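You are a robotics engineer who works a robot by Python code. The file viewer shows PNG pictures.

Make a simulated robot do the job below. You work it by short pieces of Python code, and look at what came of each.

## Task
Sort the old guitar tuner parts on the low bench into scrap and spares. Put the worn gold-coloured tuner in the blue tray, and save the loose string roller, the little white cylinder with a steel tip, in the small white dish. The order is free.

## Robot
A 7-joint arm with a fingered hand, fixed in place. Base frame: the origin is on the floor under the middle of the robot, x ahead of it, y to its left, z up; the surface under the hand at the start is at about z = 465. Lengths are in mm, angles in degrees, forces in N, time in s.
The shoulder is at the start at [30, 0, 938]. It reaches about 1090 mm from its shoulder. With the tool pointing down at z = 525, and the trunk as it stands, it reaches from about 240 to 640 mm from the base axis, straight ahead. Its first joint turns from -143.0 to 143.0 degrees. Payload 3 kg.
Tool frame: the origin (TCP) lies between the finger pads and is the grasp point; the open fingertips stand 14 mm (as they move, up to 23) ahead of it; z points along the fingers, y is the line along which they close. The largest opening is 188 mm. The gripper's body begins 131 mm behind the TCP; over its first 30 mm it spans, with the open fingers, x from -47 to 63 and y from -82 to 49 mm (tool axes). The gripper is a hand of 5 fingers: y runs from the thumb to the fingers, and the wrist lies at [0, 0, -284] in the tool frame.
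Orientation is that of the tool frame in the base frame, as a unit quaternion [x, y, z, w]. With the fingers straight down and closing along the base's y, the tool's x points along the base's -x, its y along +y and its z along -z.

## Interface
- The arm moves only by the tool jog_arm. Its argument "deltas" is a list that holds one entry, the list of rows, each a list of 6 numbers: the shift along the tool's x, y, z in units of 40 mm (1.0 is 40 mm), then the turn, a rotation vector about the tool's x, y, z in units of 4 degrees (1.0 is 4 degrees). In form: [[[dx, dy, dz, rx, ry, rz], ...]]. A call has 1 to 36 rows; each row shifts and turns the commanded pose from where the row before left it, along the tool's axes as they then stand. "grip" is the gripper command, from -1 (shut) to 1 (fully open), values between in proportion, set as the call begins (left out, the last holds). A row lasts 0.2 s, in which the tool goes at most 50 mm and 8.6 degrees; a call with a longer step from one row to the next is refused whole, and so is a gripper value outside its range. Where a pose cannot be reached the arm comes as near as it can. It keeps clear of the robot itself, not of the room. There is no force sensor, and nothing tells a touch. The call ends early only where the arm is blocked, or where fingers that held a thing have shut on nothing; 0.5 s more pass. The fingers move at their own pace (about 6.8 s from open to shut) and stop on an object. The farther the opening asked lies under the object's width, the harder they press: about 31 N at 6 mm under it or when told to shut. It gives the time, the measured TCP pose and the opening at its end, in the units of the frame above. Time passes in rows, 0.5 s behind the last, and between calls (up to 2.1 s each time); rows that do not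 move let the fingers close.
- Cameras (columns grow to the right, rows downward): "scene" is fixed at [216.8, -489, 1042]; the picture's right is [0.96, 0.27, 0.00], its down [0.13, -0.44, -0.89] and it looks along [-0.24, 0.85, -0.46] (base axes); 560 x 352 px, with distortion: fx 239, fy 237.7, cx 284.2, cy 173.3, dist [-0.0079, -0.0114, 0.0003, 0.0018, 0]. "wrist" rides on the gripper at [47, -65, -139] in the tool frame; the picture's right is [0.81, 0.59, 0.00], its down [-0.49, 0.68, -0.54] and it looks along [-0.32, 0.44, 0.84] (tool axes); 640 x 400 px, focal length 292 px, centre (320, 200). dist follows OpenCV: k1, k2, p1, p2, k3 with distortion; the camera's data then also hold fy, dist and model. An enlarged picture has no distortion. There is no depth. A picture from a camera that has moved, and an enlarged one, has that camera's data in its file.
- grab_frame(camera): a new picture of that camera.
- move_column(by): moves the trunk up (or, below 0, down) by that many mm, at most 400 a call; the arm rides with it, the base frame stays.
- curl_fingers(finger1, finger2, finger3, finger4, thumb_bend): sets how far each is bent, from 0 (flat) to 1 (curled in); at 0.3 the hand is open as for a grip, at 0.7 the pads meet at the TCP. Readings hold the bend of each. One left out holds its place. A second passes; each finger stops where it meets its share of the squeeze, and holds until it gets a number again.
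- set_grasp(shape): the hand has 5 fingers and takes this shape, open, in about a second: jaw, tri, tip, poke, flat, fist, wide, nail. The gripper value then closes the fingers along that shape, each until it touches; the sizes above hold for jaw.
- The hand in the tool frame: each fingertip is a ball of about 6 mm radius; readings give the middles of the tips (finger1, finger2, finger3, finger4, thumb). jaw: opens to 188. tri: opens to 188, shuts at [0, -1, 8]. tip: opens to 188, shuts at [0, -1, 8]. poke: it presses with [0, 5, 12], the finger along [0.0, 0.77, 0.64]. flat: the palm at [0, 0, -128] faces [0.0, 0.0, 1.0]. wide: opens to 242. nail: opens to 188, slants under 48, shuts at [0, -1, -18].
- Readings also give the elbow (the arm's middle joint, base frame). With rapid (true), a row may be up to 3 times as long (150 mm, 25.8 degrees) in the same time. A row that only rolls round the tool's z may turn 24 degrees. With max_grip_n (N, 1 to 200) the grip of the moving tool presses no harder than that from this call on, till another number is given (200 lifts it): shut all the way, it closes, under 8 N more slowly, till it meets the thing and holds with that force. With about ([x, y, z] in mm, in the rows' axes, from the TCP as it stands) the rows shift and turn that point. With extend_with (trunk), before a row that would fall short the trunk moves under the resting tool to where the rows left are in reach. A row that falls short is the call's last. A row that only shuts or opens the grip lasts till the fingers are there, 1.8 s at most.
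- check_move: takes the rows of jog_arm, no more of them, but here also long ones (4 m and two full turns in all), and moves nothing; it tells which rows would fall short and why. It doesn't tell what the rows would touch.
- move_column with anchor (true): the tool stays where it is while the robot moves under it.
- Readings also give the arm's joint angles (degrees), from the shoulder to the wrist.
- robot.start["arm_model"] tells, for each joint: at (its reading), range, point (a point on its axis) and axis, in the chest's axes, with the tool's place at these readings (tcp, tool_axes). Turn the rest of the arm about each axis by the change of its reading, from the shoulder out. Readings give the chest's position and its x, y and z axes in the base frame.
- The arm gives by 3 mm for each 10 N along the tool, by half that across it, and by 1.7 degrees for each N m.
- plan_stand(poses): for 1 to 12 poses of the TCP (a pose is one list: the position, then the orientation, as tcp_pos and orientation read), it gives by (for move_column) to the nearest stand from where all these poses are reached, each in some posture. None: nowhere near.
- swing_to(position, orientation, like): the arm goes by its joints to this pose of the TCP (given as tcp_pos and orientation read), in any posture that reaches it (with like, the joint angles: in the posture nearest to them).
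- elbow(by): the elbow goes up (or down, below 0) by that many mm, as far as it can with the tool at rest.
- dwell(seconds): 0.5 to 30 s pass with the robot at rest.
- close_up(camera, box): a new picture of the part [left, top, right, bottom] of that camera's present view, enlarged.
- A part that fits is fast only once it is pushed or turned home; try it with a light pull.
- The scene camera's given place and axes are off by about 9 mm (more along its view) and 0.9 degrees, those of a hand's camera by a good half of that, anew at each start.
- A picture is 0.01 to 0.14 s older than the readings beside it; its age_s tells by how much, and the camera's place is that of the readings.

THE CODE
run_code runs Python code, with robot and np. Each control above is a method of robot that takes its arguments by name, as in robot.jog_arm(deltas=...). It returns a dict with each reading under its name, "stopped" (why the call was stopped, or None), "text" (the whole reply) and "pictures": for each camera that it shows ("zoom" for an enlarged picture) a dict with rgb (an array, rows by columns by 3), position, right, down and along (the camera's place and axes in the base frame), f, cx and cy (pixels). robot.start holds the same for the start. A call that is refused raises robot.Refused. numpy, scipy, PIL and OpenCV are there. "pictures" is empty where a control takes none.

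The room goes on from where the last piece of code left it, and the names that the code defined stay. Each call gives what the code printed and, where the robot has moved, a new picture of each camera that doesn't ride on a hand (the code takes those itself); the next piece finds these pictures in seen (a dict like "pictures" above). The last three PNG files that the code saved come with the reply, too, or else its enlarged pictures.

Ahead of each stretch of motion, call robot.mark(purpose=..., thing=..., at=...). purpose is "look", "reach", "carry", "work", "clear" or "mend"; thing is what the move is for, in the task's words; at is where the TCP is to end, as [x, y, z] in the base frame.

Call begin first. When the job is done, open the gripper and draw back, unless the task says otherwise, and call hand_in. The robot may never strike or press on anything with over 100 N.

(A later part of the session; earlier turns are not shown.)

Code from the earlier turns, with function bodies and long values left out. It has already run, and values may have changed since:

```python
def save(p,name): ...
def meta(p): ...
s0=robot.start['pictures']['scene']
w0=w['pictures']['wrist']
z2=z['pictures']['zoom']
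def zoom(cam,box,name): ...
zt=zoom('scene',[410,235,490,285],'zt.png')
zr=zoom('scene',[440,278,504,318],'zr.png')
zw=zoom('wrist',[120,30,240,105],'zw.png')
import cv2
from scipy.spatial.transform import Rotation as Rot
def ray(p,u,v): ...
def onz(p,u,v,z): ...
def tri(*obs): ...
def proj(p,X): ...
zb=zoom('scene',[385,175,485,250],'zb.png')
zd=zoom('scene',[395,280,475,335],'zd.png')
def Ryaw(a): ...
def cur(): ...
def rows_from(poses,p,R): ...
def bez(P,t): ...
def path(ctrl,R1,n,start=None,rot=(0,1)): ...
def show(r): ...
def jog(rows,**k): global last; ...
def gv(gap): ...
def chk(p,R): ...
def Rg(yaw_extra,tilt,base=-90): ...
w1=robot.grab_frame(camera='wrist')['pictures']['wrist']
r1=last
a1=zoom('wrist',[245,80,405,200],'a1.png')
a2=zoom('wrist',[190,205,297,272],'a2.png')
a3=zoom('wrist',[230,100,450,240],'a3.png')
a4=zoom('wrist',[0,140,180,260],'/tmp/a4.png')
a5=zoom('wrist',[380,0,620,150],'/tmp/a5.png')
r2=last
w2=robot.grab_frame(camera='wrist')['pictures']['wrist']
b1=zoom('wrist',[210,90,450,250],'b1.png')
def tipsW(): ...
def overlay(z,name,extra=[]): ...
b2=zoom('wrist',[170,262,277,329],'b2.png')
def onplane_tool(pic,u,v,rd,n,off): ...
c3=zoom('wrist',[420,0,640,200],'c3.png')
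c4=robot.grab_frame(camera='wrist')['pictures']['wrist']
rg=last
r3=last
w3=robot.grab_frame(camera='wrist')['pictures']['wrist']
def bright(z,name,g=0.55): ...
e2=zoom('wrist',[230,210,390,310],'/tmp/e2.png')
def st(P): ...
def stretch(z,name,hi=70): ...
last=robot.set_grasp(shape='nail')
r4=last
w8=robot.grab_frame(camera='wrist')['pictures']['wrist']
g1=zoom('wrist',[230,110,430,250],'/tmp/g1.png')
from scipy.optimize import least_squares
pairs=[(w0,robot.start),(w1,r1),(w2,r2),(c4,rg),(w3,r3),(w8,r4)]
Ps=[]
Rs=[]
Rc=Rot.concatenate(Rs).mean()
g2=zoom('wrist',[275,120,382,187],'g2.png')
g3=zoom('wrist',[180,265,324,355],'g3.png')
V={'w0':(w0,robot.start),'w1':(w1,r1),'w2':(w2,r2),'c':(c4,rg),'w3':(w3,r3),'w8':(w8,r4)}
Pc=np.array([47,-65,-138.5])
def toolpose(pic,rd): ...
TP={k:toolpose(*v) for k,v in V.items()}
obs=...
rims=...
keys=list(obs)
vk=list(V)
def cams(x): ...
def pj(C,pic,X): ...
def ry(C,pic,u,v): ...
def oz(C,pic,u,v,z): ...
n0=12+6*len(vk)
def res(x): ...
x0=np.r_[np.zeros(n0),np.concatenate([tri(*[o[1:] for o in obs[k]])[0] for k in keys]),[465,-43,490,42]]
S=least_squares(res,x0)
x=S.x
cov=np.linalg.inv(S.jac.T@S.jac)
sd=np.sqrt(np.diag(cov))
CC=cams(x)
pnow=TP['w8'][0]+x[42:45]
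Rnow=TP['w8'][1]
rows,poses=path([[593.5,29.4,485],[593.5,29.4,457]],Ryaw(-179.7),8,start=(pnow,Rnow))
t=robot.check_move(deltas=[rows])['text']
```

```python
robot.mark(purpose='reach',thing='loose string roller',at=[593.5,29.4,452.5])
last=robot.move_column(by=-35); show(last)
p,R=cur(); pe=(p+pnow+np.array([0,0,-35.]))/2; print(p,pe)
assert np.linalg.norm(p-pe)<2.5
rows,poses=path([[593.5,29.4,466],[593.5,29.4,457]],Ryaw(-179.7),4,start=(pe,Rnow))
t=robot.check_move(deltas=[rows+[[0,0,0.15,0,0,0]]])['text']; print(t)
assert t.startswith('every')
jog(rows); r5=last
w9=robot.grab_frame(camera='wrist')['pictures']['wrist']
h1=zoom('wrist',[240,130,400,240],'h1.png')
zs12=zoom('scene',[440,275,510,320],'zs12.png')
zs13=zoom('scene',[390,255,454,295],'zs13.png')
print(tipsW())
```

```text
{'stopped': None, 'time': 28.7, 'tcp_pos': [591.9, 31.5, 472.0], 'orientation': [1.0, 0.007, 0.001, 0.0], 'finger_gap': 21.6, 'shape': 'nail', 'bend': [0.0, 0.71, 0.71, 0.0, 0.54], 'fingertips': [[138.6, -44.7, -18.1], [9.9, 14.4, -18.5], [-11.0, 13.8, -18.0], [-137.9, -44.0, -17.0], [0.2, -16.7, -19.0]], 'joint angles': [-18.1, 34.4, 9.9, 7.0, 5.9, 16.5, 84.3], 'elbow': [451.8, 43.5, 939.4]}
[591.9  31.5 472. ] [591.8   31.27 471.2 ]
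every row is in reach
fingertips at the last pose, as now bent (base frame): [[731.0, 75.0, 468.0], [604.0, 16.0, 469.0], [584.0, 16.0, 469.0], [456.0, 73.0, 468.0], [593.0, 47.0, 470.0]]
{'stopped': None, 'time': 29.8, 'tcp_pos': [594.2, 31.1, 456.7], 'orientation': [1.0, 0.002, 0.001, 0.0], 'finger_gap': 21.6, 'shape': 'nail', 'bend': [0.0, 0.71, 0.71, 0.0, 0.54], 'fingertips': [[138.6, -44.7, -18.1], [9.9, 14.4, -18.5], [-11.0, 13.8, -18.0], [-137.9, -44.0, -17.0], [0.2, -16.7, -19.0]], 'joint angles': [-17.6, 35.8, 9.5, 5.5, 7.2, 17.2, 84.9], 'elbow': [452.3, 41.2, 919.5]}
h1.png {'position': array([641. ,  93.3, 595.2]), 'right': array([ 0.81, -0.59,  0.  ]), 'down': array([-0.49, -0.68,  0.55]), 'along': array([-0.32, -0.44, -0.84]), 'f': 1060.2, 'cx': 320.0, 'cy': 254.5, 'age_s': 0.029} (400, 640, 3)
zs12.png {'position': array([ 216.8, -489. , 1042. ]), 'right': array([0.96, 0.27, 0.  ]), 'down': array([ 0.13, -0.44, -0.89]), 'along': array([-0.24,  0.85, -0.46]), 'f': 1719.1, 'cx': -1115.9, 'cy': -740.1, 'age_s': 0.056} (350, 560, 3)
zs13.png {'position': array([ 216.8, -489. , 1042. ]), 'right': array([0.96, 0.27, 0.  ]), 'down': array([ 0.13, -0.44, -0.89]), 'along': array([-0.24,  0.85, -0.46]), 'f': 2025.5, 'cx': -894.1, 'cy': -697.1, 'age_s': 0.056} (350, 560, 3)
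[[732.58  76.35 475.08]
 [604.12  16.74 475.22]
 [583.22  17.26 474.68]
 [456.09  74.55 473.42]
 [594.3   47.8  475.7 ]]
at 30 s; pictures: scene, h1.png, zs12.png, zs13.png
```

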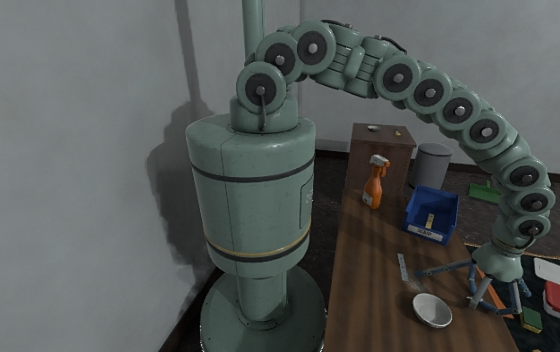

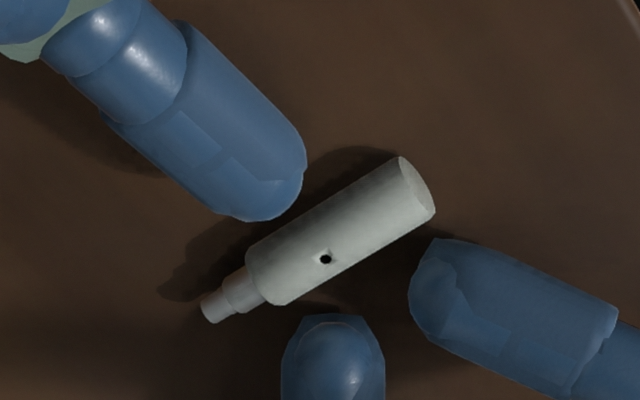

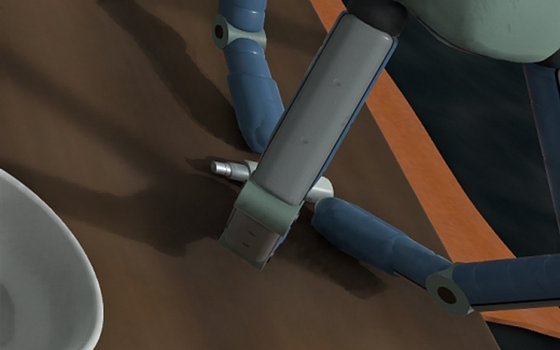

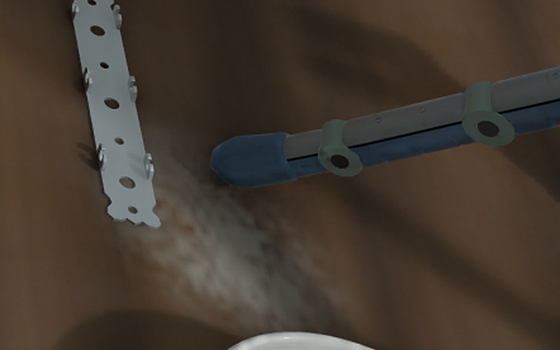

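```python
Ct=CC['tool']
for z in (-18,-16,-14,-12):
    a=oz(Ct,h1,263,277,z);b=oz(Ct,h1,417,185,z);c=oz(Ct,h1,206,313,z); print(z,a,b,c,np.linalg.norm(a-b),np.linalg.norm(c-b))
p5,R5=toolpose(w9,r5); print(p5,R5.as_quat())
C9=(p5+R5.apply(Ct[0]),R5*Ct[1])
for z in (474,476,478): print(oz(C9,h1,325.5,259,z))
# width of thumb pad / finger3 pad
print('f3 width',np.linalg.norm(oz(Ct,h1,281,380,-19)-oz(Ct,h1,385,380,-19)))
print('thumb end',oz(Ct,h1,283,212,-19),'f3 end',oz(Ct,h1,333,313,-18),'f2 end',oz(Ct,h1,413,272,-18))
```

```text
-18 [-10.77  -2.05 -18.  ] [ 14.24  -1.79 -18.  ] [-20.99  -1.89 -18.  ] 25.017166914963514 35.23253687065861
-16 [-11.68  -1.   -16.  ] [ 13.75  -0.74 -16.  ] [-22.07  -0.84 -16.  ] 25.43455226468232 35.82035501862183
-14 [-12.59   0.04 -14.  ] [ 13.26   0.31 -14.  ] [-23.15   0.21 -14.  ] 25.851937614401116 36.40817316658504
-12 [-13.5    1.09 -12.  ] [ 12.77   1.36 -12.  ] [-24.22   1.26 -12.  ] 26.26932296411991 36.99599131454824
[594.25  29.66 456.67] [ 1.  0.  0. -0.]
[591.87  28.7  474.  ]
[592.63  29.79 476.  ]
[593.38  30.88 478.  ]
f3 width 15.146842807222162
thumb end [ -1.91  -9.22 -19.  ] f3 end [ -6.57   8.61 -18.  ] f2 end [  6.34   9.37 -18.  ]
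at 30 s; pictures: none, as the robot has not moved
```

```python
jog([[0,0,3.6/40,0,0,0]])
jog([[0]*6],grip=-1,max_grip_n=5); r6=last
i1=zoom('wrist',[240,130,400,240],'i1.png')
zs14=zoom('scene',[440,275,510,320],'zs14.png')
```

```text
{'stopped': None, 'time': 30.5, 'tcp_pos': [594.1, 29.4, 453.1], 'orientation': [1.0, 0.002, 0.0, -0.001], 'finger_gap': 22.0, 'shape': 'nail', 'bend': [0.0, 0.71, 0.71, 0.0, 0.54], 'fingertips': [[138.6, -44.7, -18.1], [9.9, 14.4, -18.5], [-11.0, 13.8, -18.0], [-136.8, -44.5, -17.3], [0.2, -16.7, -19.0]], 'joint angles': [-17.5, 36.0, 9.4, 5.2, 7.4, 17.4, 84.9], 'elbow': [451.2, 38.9, 915.8]}
{'stopped': None, 'time': 32.0, 'tcp_pos': [592.8, 30.0, 453.2], 'orientation': [1.0, 0.002, -0.004, -0.002], 'finger_gap': 6.4, 'shape': 'nail', 'bend': [0.1, 0.73, 0.73, 0.03, 0.57], 'fingertips': [[122.9, -40.0, -6.2], [5.4, 7.1, -18.0], [-4.8, 7.4, -17.3], [-131.8, -42.8, -13.8], [-0.6, -9.9, -19.2]], 'joint angles': [-17.3, 36.1, 9.3, 5.0, 7.5, 17.8, 84.9], 'elbow': [449.1, 42.0, 915.7]}
i1.png {'position': array([641.1,  93.8, 591.9]), 'right': array([ 0.81, -0.58, -0.01]), 'down': array([-0.49, -0.68,  0.55]), 'along': array([-0.33, -0.44, -0.84]), 'f': 1060.2, 'cx': 320.0, 'cy': 254.5, 'age_s': 0.048} (400, 640, 3)
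zs14.png {'position': array([ 216.8, -489. , 1042. ]), 'right': array([0.96, 0.27, 0.  ]), 'down': array([ 0.13, -0.44, -0.89]), 'along': array([-0.24,  0.85, -0.46]), 'f': 1719.1, 'cx': -1115.9, 'cy': -740.1, 'age_s': 0.075} (350, 560, 3)
at 32 s; pictures: scene, i1.png, zs14.png
```

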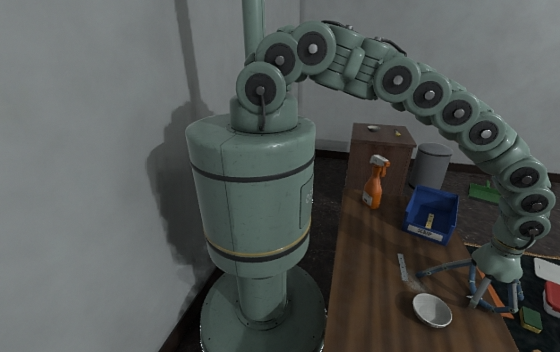

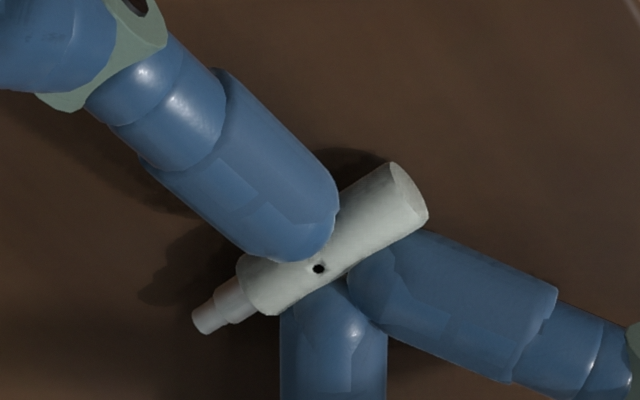

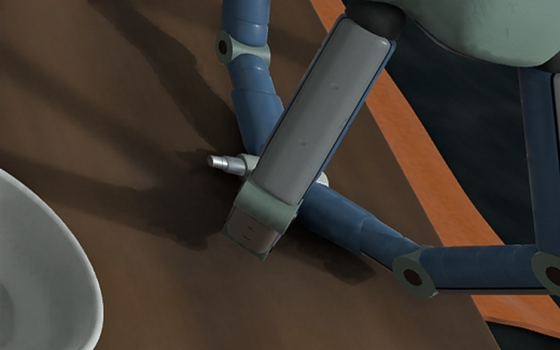

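```python
robot.mark(purpose='carry',thing='loose string roller',at=[464,-51,477])
pa=np.array([594.1,29.6,453.1]); Ra=Ryaw(-179.7)
poses=[(pa+[0,0,dz],Ra) for dz in (6,14,22,30)]
P=[pa+[0,0,30],pa+[0,0,75],[485,-38,525],[464,-51,488]]
ts=np.linspace(0,1,400); C=np.array([bez(P,t) for t in ts]); L=np.r_[0,np.cumsum(np.linalg.norm(np.diff(C,axis=0),axis=1))]
sp=np.array([9,12,15,18,20,21,21,20,17,14,10,6,2.5]); s=np.cumsum(sp)/sp.sum()*L[-1]
poses+=[(bez(P,np.interp(v,L,ts)),Ra) for v in s]
print(np.array([p for p,_ in poses]))
rows=rows_from(poses,pa,Ra)
t=robot.check_move(deltas=[rows])['text']; print(t)
assert t.startswith('every')
jog(rows); r7=last
w10=robot.grab_frame(camera='wrist')['pictures']['wrist']
j1=zoom('wrist',[170,85,470,275],'j1.png')
zs15=zoom('scene',[370,255,510,345],'zs15.png'); print(tipsW())
```

```text
[[594.1   29.6  459.1 ]
 [594.1   29.6  467.1 ]
 [594.1   29.6  475.1 ]
 [594.1   29.6  483.1 ]
 [592.73  28.75 491.4 ]
 [587.09  25.26 500.48]
 [576.91  18.95 507.96]
 [563.16  10.43 513.11]
 [547.26   0.58 515.8 ]
 [530.41  -9.86 516.19]
 [513.61 -20.27 514.45]
 [497.86 -30.03 510.74]
 [484.91 -38.05 505.69]
 [474.88 -44.26 499.72]
 [468.47 -48.23 494.05]
 [465.18 -50.27 489.91]
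 [464.   -51.   488.  ]]
every row is in reach
fingertips at the last pose, as now bent (base frame): [[586.0, -11.0, 494.0], [468.0, -58.0, 506.0], [458.0, -58.0, 506.0], [331.0, -8.0, 502.0], [463.0, -41.0, 507.0]]
{'stopped': None, 'time': 35.7, 'tcp_pos': [463.1, -51.1, 487.4], 'orientation': [1.0, 0.002, -0.002, 0.0], 'finger_gap': 6.0, 'shape': 'nail', 'bend': [0.2, 0.73, 0.73, 0.2, 0.57], 'fingertips': [[108.4, -35.4, 2.5], [5.4, 7.1, -18.0], [-4.8, 7.4, -17.3], [-108.9, -36.6, 2.8], [-0.6, -9.9, -19.2]], 'joint angles': [-10.7, 27.3, 15.9, 20.5, -16.3, 5.2, 84.7], 'elbow': [416.7, -47.9, 1005.2]}
j1.png {'position': array([510.6,  13.4, 625.8]), 'right': array([ 0.81, -0.59, -0.  ]), 'down': array([-0.49, -0.68,  0.55]), 'along': array([-0.32, -0.44, -0.84]), 'f': 613.8, 'cx': 320.0, 'cy': 242.1, 'age_s': 0.035} (400, 640, 3)
zs15.png {'position': array([ 216.8, -489. , 1042. ]), 'right': array([0.96, 0.27, 0.  ]), 'down': array([ 0.13, -0.44, -0.89]), 'along': array([-0.24,  0.85, -0.46]), 'f': 868.3, 'cx': -299.4, 'cy': -298.9, 'age_s': 0.095} (350, 560, 3)
[[571.35 -15.27 484.47]
 [468.6  -58.18 505.38]
 [458.4  -58.52 504.72]
 [354.04 -14.94 485.04]
 [462.54 -41.2  506.6 ]]
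at 36 s; pictures: scene, j1.png, zs15.png
```

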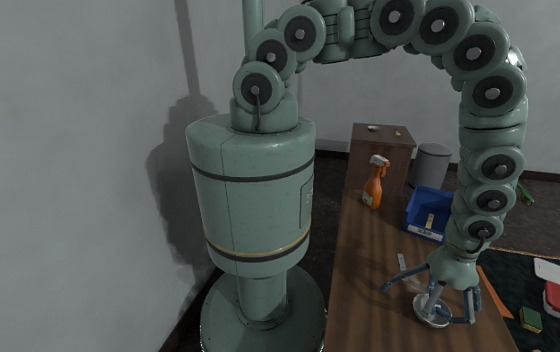

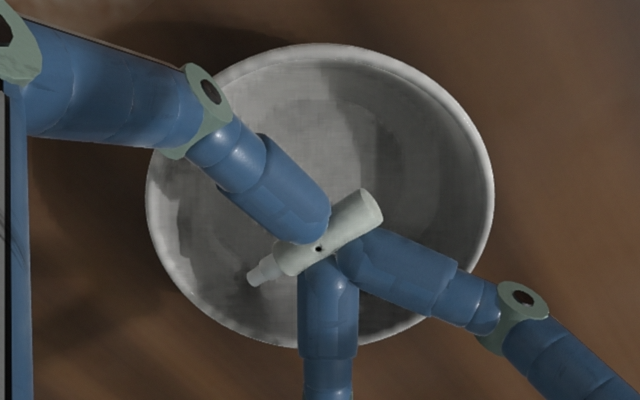

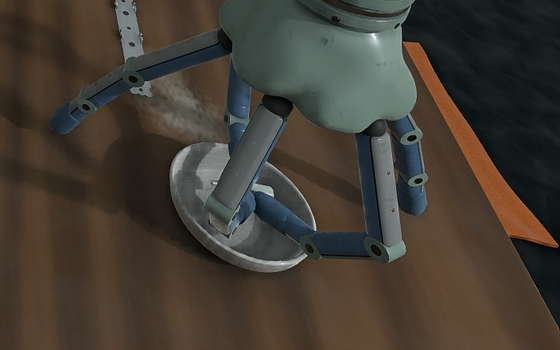

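```python
pts=[(320,42),(400,58),(460,103),(494,185),(480,258),(400,334),(270,344),(200,312),(160,262),(145,200),(250,56)]
for z in (-12,-10,-8,-6):
    P=np.array([oz(Ct,j1,u,v,z)[:2] for u,v in pts]); A=np.c_[2*P,np.ones(len(P))]; s=np.linalg.lstsq(A,(P**2).sum(1),rcond=None)[0]
    print(z,s[:2],np.sqrt(s[2]+s[0]**2+s[1]**2),np.std(np.linalg.norm(P-s[:2],axis=1)))
def opl(pic,u,v,n,off):
    o,d=ry(Ct,pic,u,v); n=np.array(n,float); return o+d*(off-o@n)/(d@n)
for off in (6,7,8):
    print('thumb joint',opl(j1,210,91,[1,0,0],off),'f2 joint',opl(j1,523,297,[0.809,-0.588,0],off), 'rim of joint',np.linalg.norm(opl(j1,499,287,[0.809,-0.588,0],off)-opl(j1,549,313,[0.809,-0.588,0],off))/2)
print('roller',oz(Ct,j1,251,279,-19),oz(Ct,j1,372,206,-19))
```

```text
-12 [-1.05 -2.27] 41.983798598758405 0.3565755140491199
-10 [-1.76 -1.28] 42.65086651233199 0.3622410348482599
-8 [-2.47 -0.29] 43.3179344259056 0.36790655564740177
-6 [-3.18  0.71] 43.985002339479195 0.3735720764465416
thumb joint [  6.   -45.42 -31.67] f2 joint [ 30.47  31.72 -30.09] rim of joint 5.986871910610546
thumb joint [  7.   -45.93 -34.49] f2 joint [ 30.67  30.29 -31.69] rim of joint 5.897960935825571
thumb joint [  8.   -46.44 -37.31] f2 joint [ 30.86  28.86 -33.29] rim of joint 5.809049961040612
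roller [-21.61  -2.13 -19.  ] [ 13.16  -1.97 -19.  ]
at 36 s; pictures: none, as the robot has not moved
```

```python
jog([[0.01,0,4.5/40,0,0,0],[0.01,0,4/40,0,0,0],[0,0,2/40,0,0,0]])
robot.mark(purpose='clear',thing='loose string roller',at=[464,-51,477])
jog([[0]*6],grip=gv(18))
k1=zoom('wrist',[160,85,480,305],'k1.png')
zs16=zoom('scene',[395,280,475,335],'zs16.png')
```

```text
{'stopped': None, 'time': 36.6, 'tcp_pos': [462.9, -51.5, 477.6], 'orientation': [1.0, 0.001, -0.002, 0.0], 'finger_gap': 6.0, 'shape': 'nail', 'bend': [0.2, 0.73, 0.73, 0.2, 0.57], 'fingertips': [[108.4, -35.4, 2.5], [5.4, 7.1, -18.0], [-4.8, 7.4, -17.3], [-108.9, -36.6, 2.8], [-0.6, -9.9, -19.2]], 'joint angles': [-10.9, 28.0, 15.5, 20.0, -11.8, 5.1, 81.3], 'elbow': [419.4, -42.0, 992.7]}
{'stopped': None, 'time': 38.1, 'tcp_pos': [462.9, -51.7, 477.7], 'orientation': [1.0, 0.002, -0.002, 0.0], 'finger_gap': 18.3, 'shape': 'nail', 'bend': [0.01, 0.71, 0.71, 0.01, 0.55], 'fingertips': [[133.8, -42.5, -13.3], [9.0, 11.9, -17.9], [-8.8, 13.0, -17.6], [-133.3, -42.6, -13.6], [-0.3, -15.8, -18.1]], 'joint angles': [-10.9, 28.0, 15.6, 20.1, -11.9, 5.1, 81.3], 'elbow': [418.4, -46.6, 993.8]}
k1.png {'position': array([510.5,  12.9, 613.9]), 'right': array([ 0.81, -0.59, -0.  ]), 'down': array([-0.49, -0.68,  0.55]), 'along': array([-0.32, -0.44, -0.84]), 'f': 530.1, 'cx': 320.0, 'cy': 209.1, 'age_s': 0.038} (400, 640, 3)
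zs16.png {'position': array([ 216.8, -489. , 1042. ]), 'right': array([0.96, 0.27, 0.  ]), 'down': array([ 0.13, -0.44, -0.89]), 'along': array([-0.24,  0.85, -0.46]), 'f': 1435.6, 'cx': -636.9, 'cy': -646.7, 'age_s': 0.098} (350, 560, 3)
at 38 s; pictures: scene, k1.png, zs16.png
```

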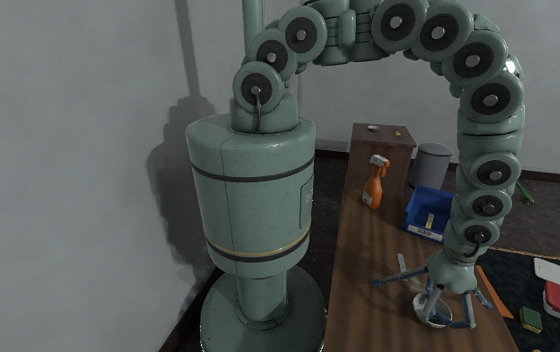

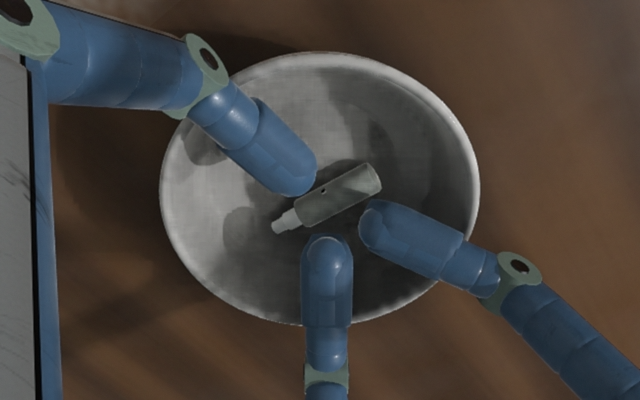

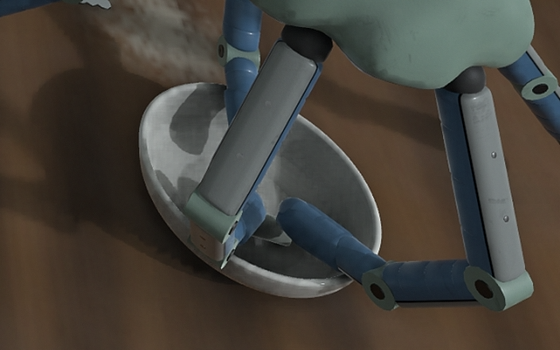

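```python
robot.mark(purpose='clear',thing='loose string roller',at=[463,-51,708])
sp=[7,14,19,21,21,21,21,20,19,17,15,12,10,7,4,2]
rows=[[0,0,-v/40,0,0,0] for v in sp]
t=robot.check_move(deltas=[rows])['text']; assert t.startswith('every'),t
jog(rows,grip=1)
m1=zoom('scene',[395,280,475,335],'m1.png')
m2=zoom('scene',[385,175,485,250],'m2.png')
m3=zoom('scene',[330,110,560,352],'m3.png')
```

```text
{'stopped': None, 'time': 41.7, 'tcp_pos': [463.9, -50.7, 708.4], 'orientation': [1.0, 0.002, -0.002, 0.0], 'finger_gap': 187.7, 'shape': 'nail', 'bend': [0.0, 0.3, 0.3, 0.0, 0.3], 'fingertips': [[136.7, -43.5, -17.1], [58.9, 80.7, 8.0], [-59.4, 81.0, 7.6], [-136.2, -44.3, -17.1], [-0.5, -101.4, 7.6]], 'joint angles': [-1.1, 14.9, 10.9, 25.5, -27.8, 11.5, 98.7], 'elbow': [363.9, -67.4, 1202.3]}
m1.png {'position': array([ 216.8, -489. , 1042. ]), 'right': array([0.96, 0.27, 0.  ]), 'down': array([ 0.13, -0.44, -0.89]), 'along': array([-0.24,  0.85, -0.46]), 'f': 1435.6, 'cx': -636.9, 'cy': -646.7, 'age_s': 0.101} (350, 560, 3)
m2.png {'position': array([ 216.8, -489. , 1042. ]), 'right': array([0.96, 0.27, 0.  ]), 'down': array([ 0.13, -0.44, -0.89]), 'along': array([-0.24,  0.85, -0.46]), 'f': 1097.4, 'cx': -416.6, 'cy': -7.9, 'age_s': 0.101} (350, 560, 3)
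m3.png {'position': array([ 216.8, -489. , 1042. ]), 'right': array([0.96, 0.27, 0.  ]), 'down': array([ 0.13, -0.44, -0.89]), 'along': array([-0.24,  0.85, -0.46]), 'f': 324.3, 'cx': 131.1, 'cy': 89.3, 'age_s': 0.101} (350, 560, 3)
at 42 s; pictures: scene, m1.png, m2.png, m3.png
```

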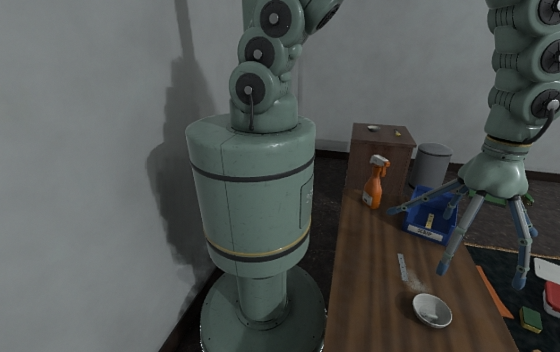

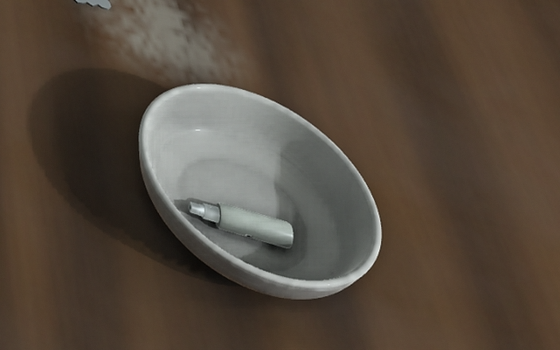

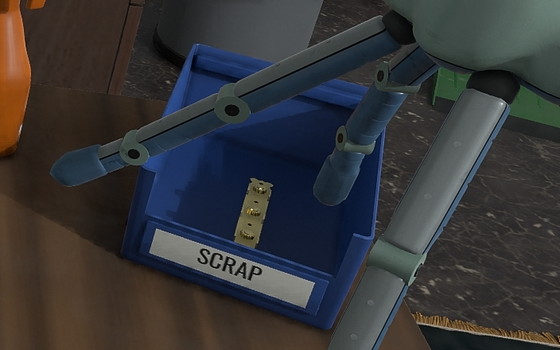

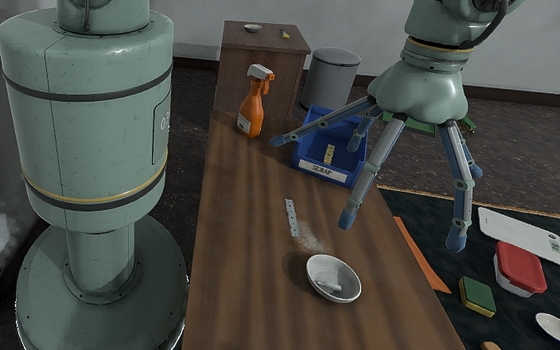

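```python
def shift(a,b,box):
    l,t,r,bt=box
    A=cv2.cvtColor(a['rgb'],cv2.COLOR_RGB2GRAY);B_=cv2.cvtColor(b['rgb'],cv2.COLOR_RGB2GRAY)
    m=cv2.matchTemplate(B_[t-8:bt+8,l-8:r+8],A[t:bt,l:r],cv2.TM_CCOEFF_NORMED); _,v,_,loc=cv2.minMaxLoc(m); return loc[0]-8,loc[1]-8,round(v,2)
n1=zoom('scene',[395,280,475,335],'n1.png')
print('dish',shift(zd,n1,(130,75,260,130)),'tray',shift(zb,m2,(115,240,320,315)),'plate',shift(z2,m3,(275,190,310,245)),'bottle',shift(z2,m3,(230,60,270,135)),'roller since last',shift(m1,n1,(180,195,300,255)))
```

```text
n1.png {'position': array([ 216.8, -489. , 1042. ]), 'right': array([0.96, 0.27, 0.  ]), 'down': array([ 0.13, -0.44, -0.89]), 'along': array([-0.24,  0.85, -0.46]), 'f': 1435.6, 'cx': -636.9, 'cy': -646.7, 'age_s': 0.101} (350, 560, 3)
dish (0, 1, 1.0) tray (0, 0, 0.99) plate (0, 0, 1.0) bottle (0, 0, 1.0) roller since last (0, 0, 1.0)
at 42 s; pictures: n1.png
```

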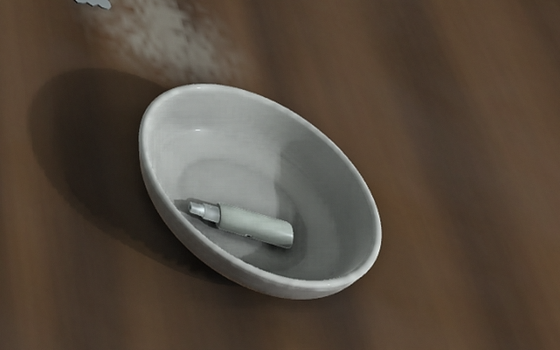

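Request:
hand_in()

```text
Handed in.
```

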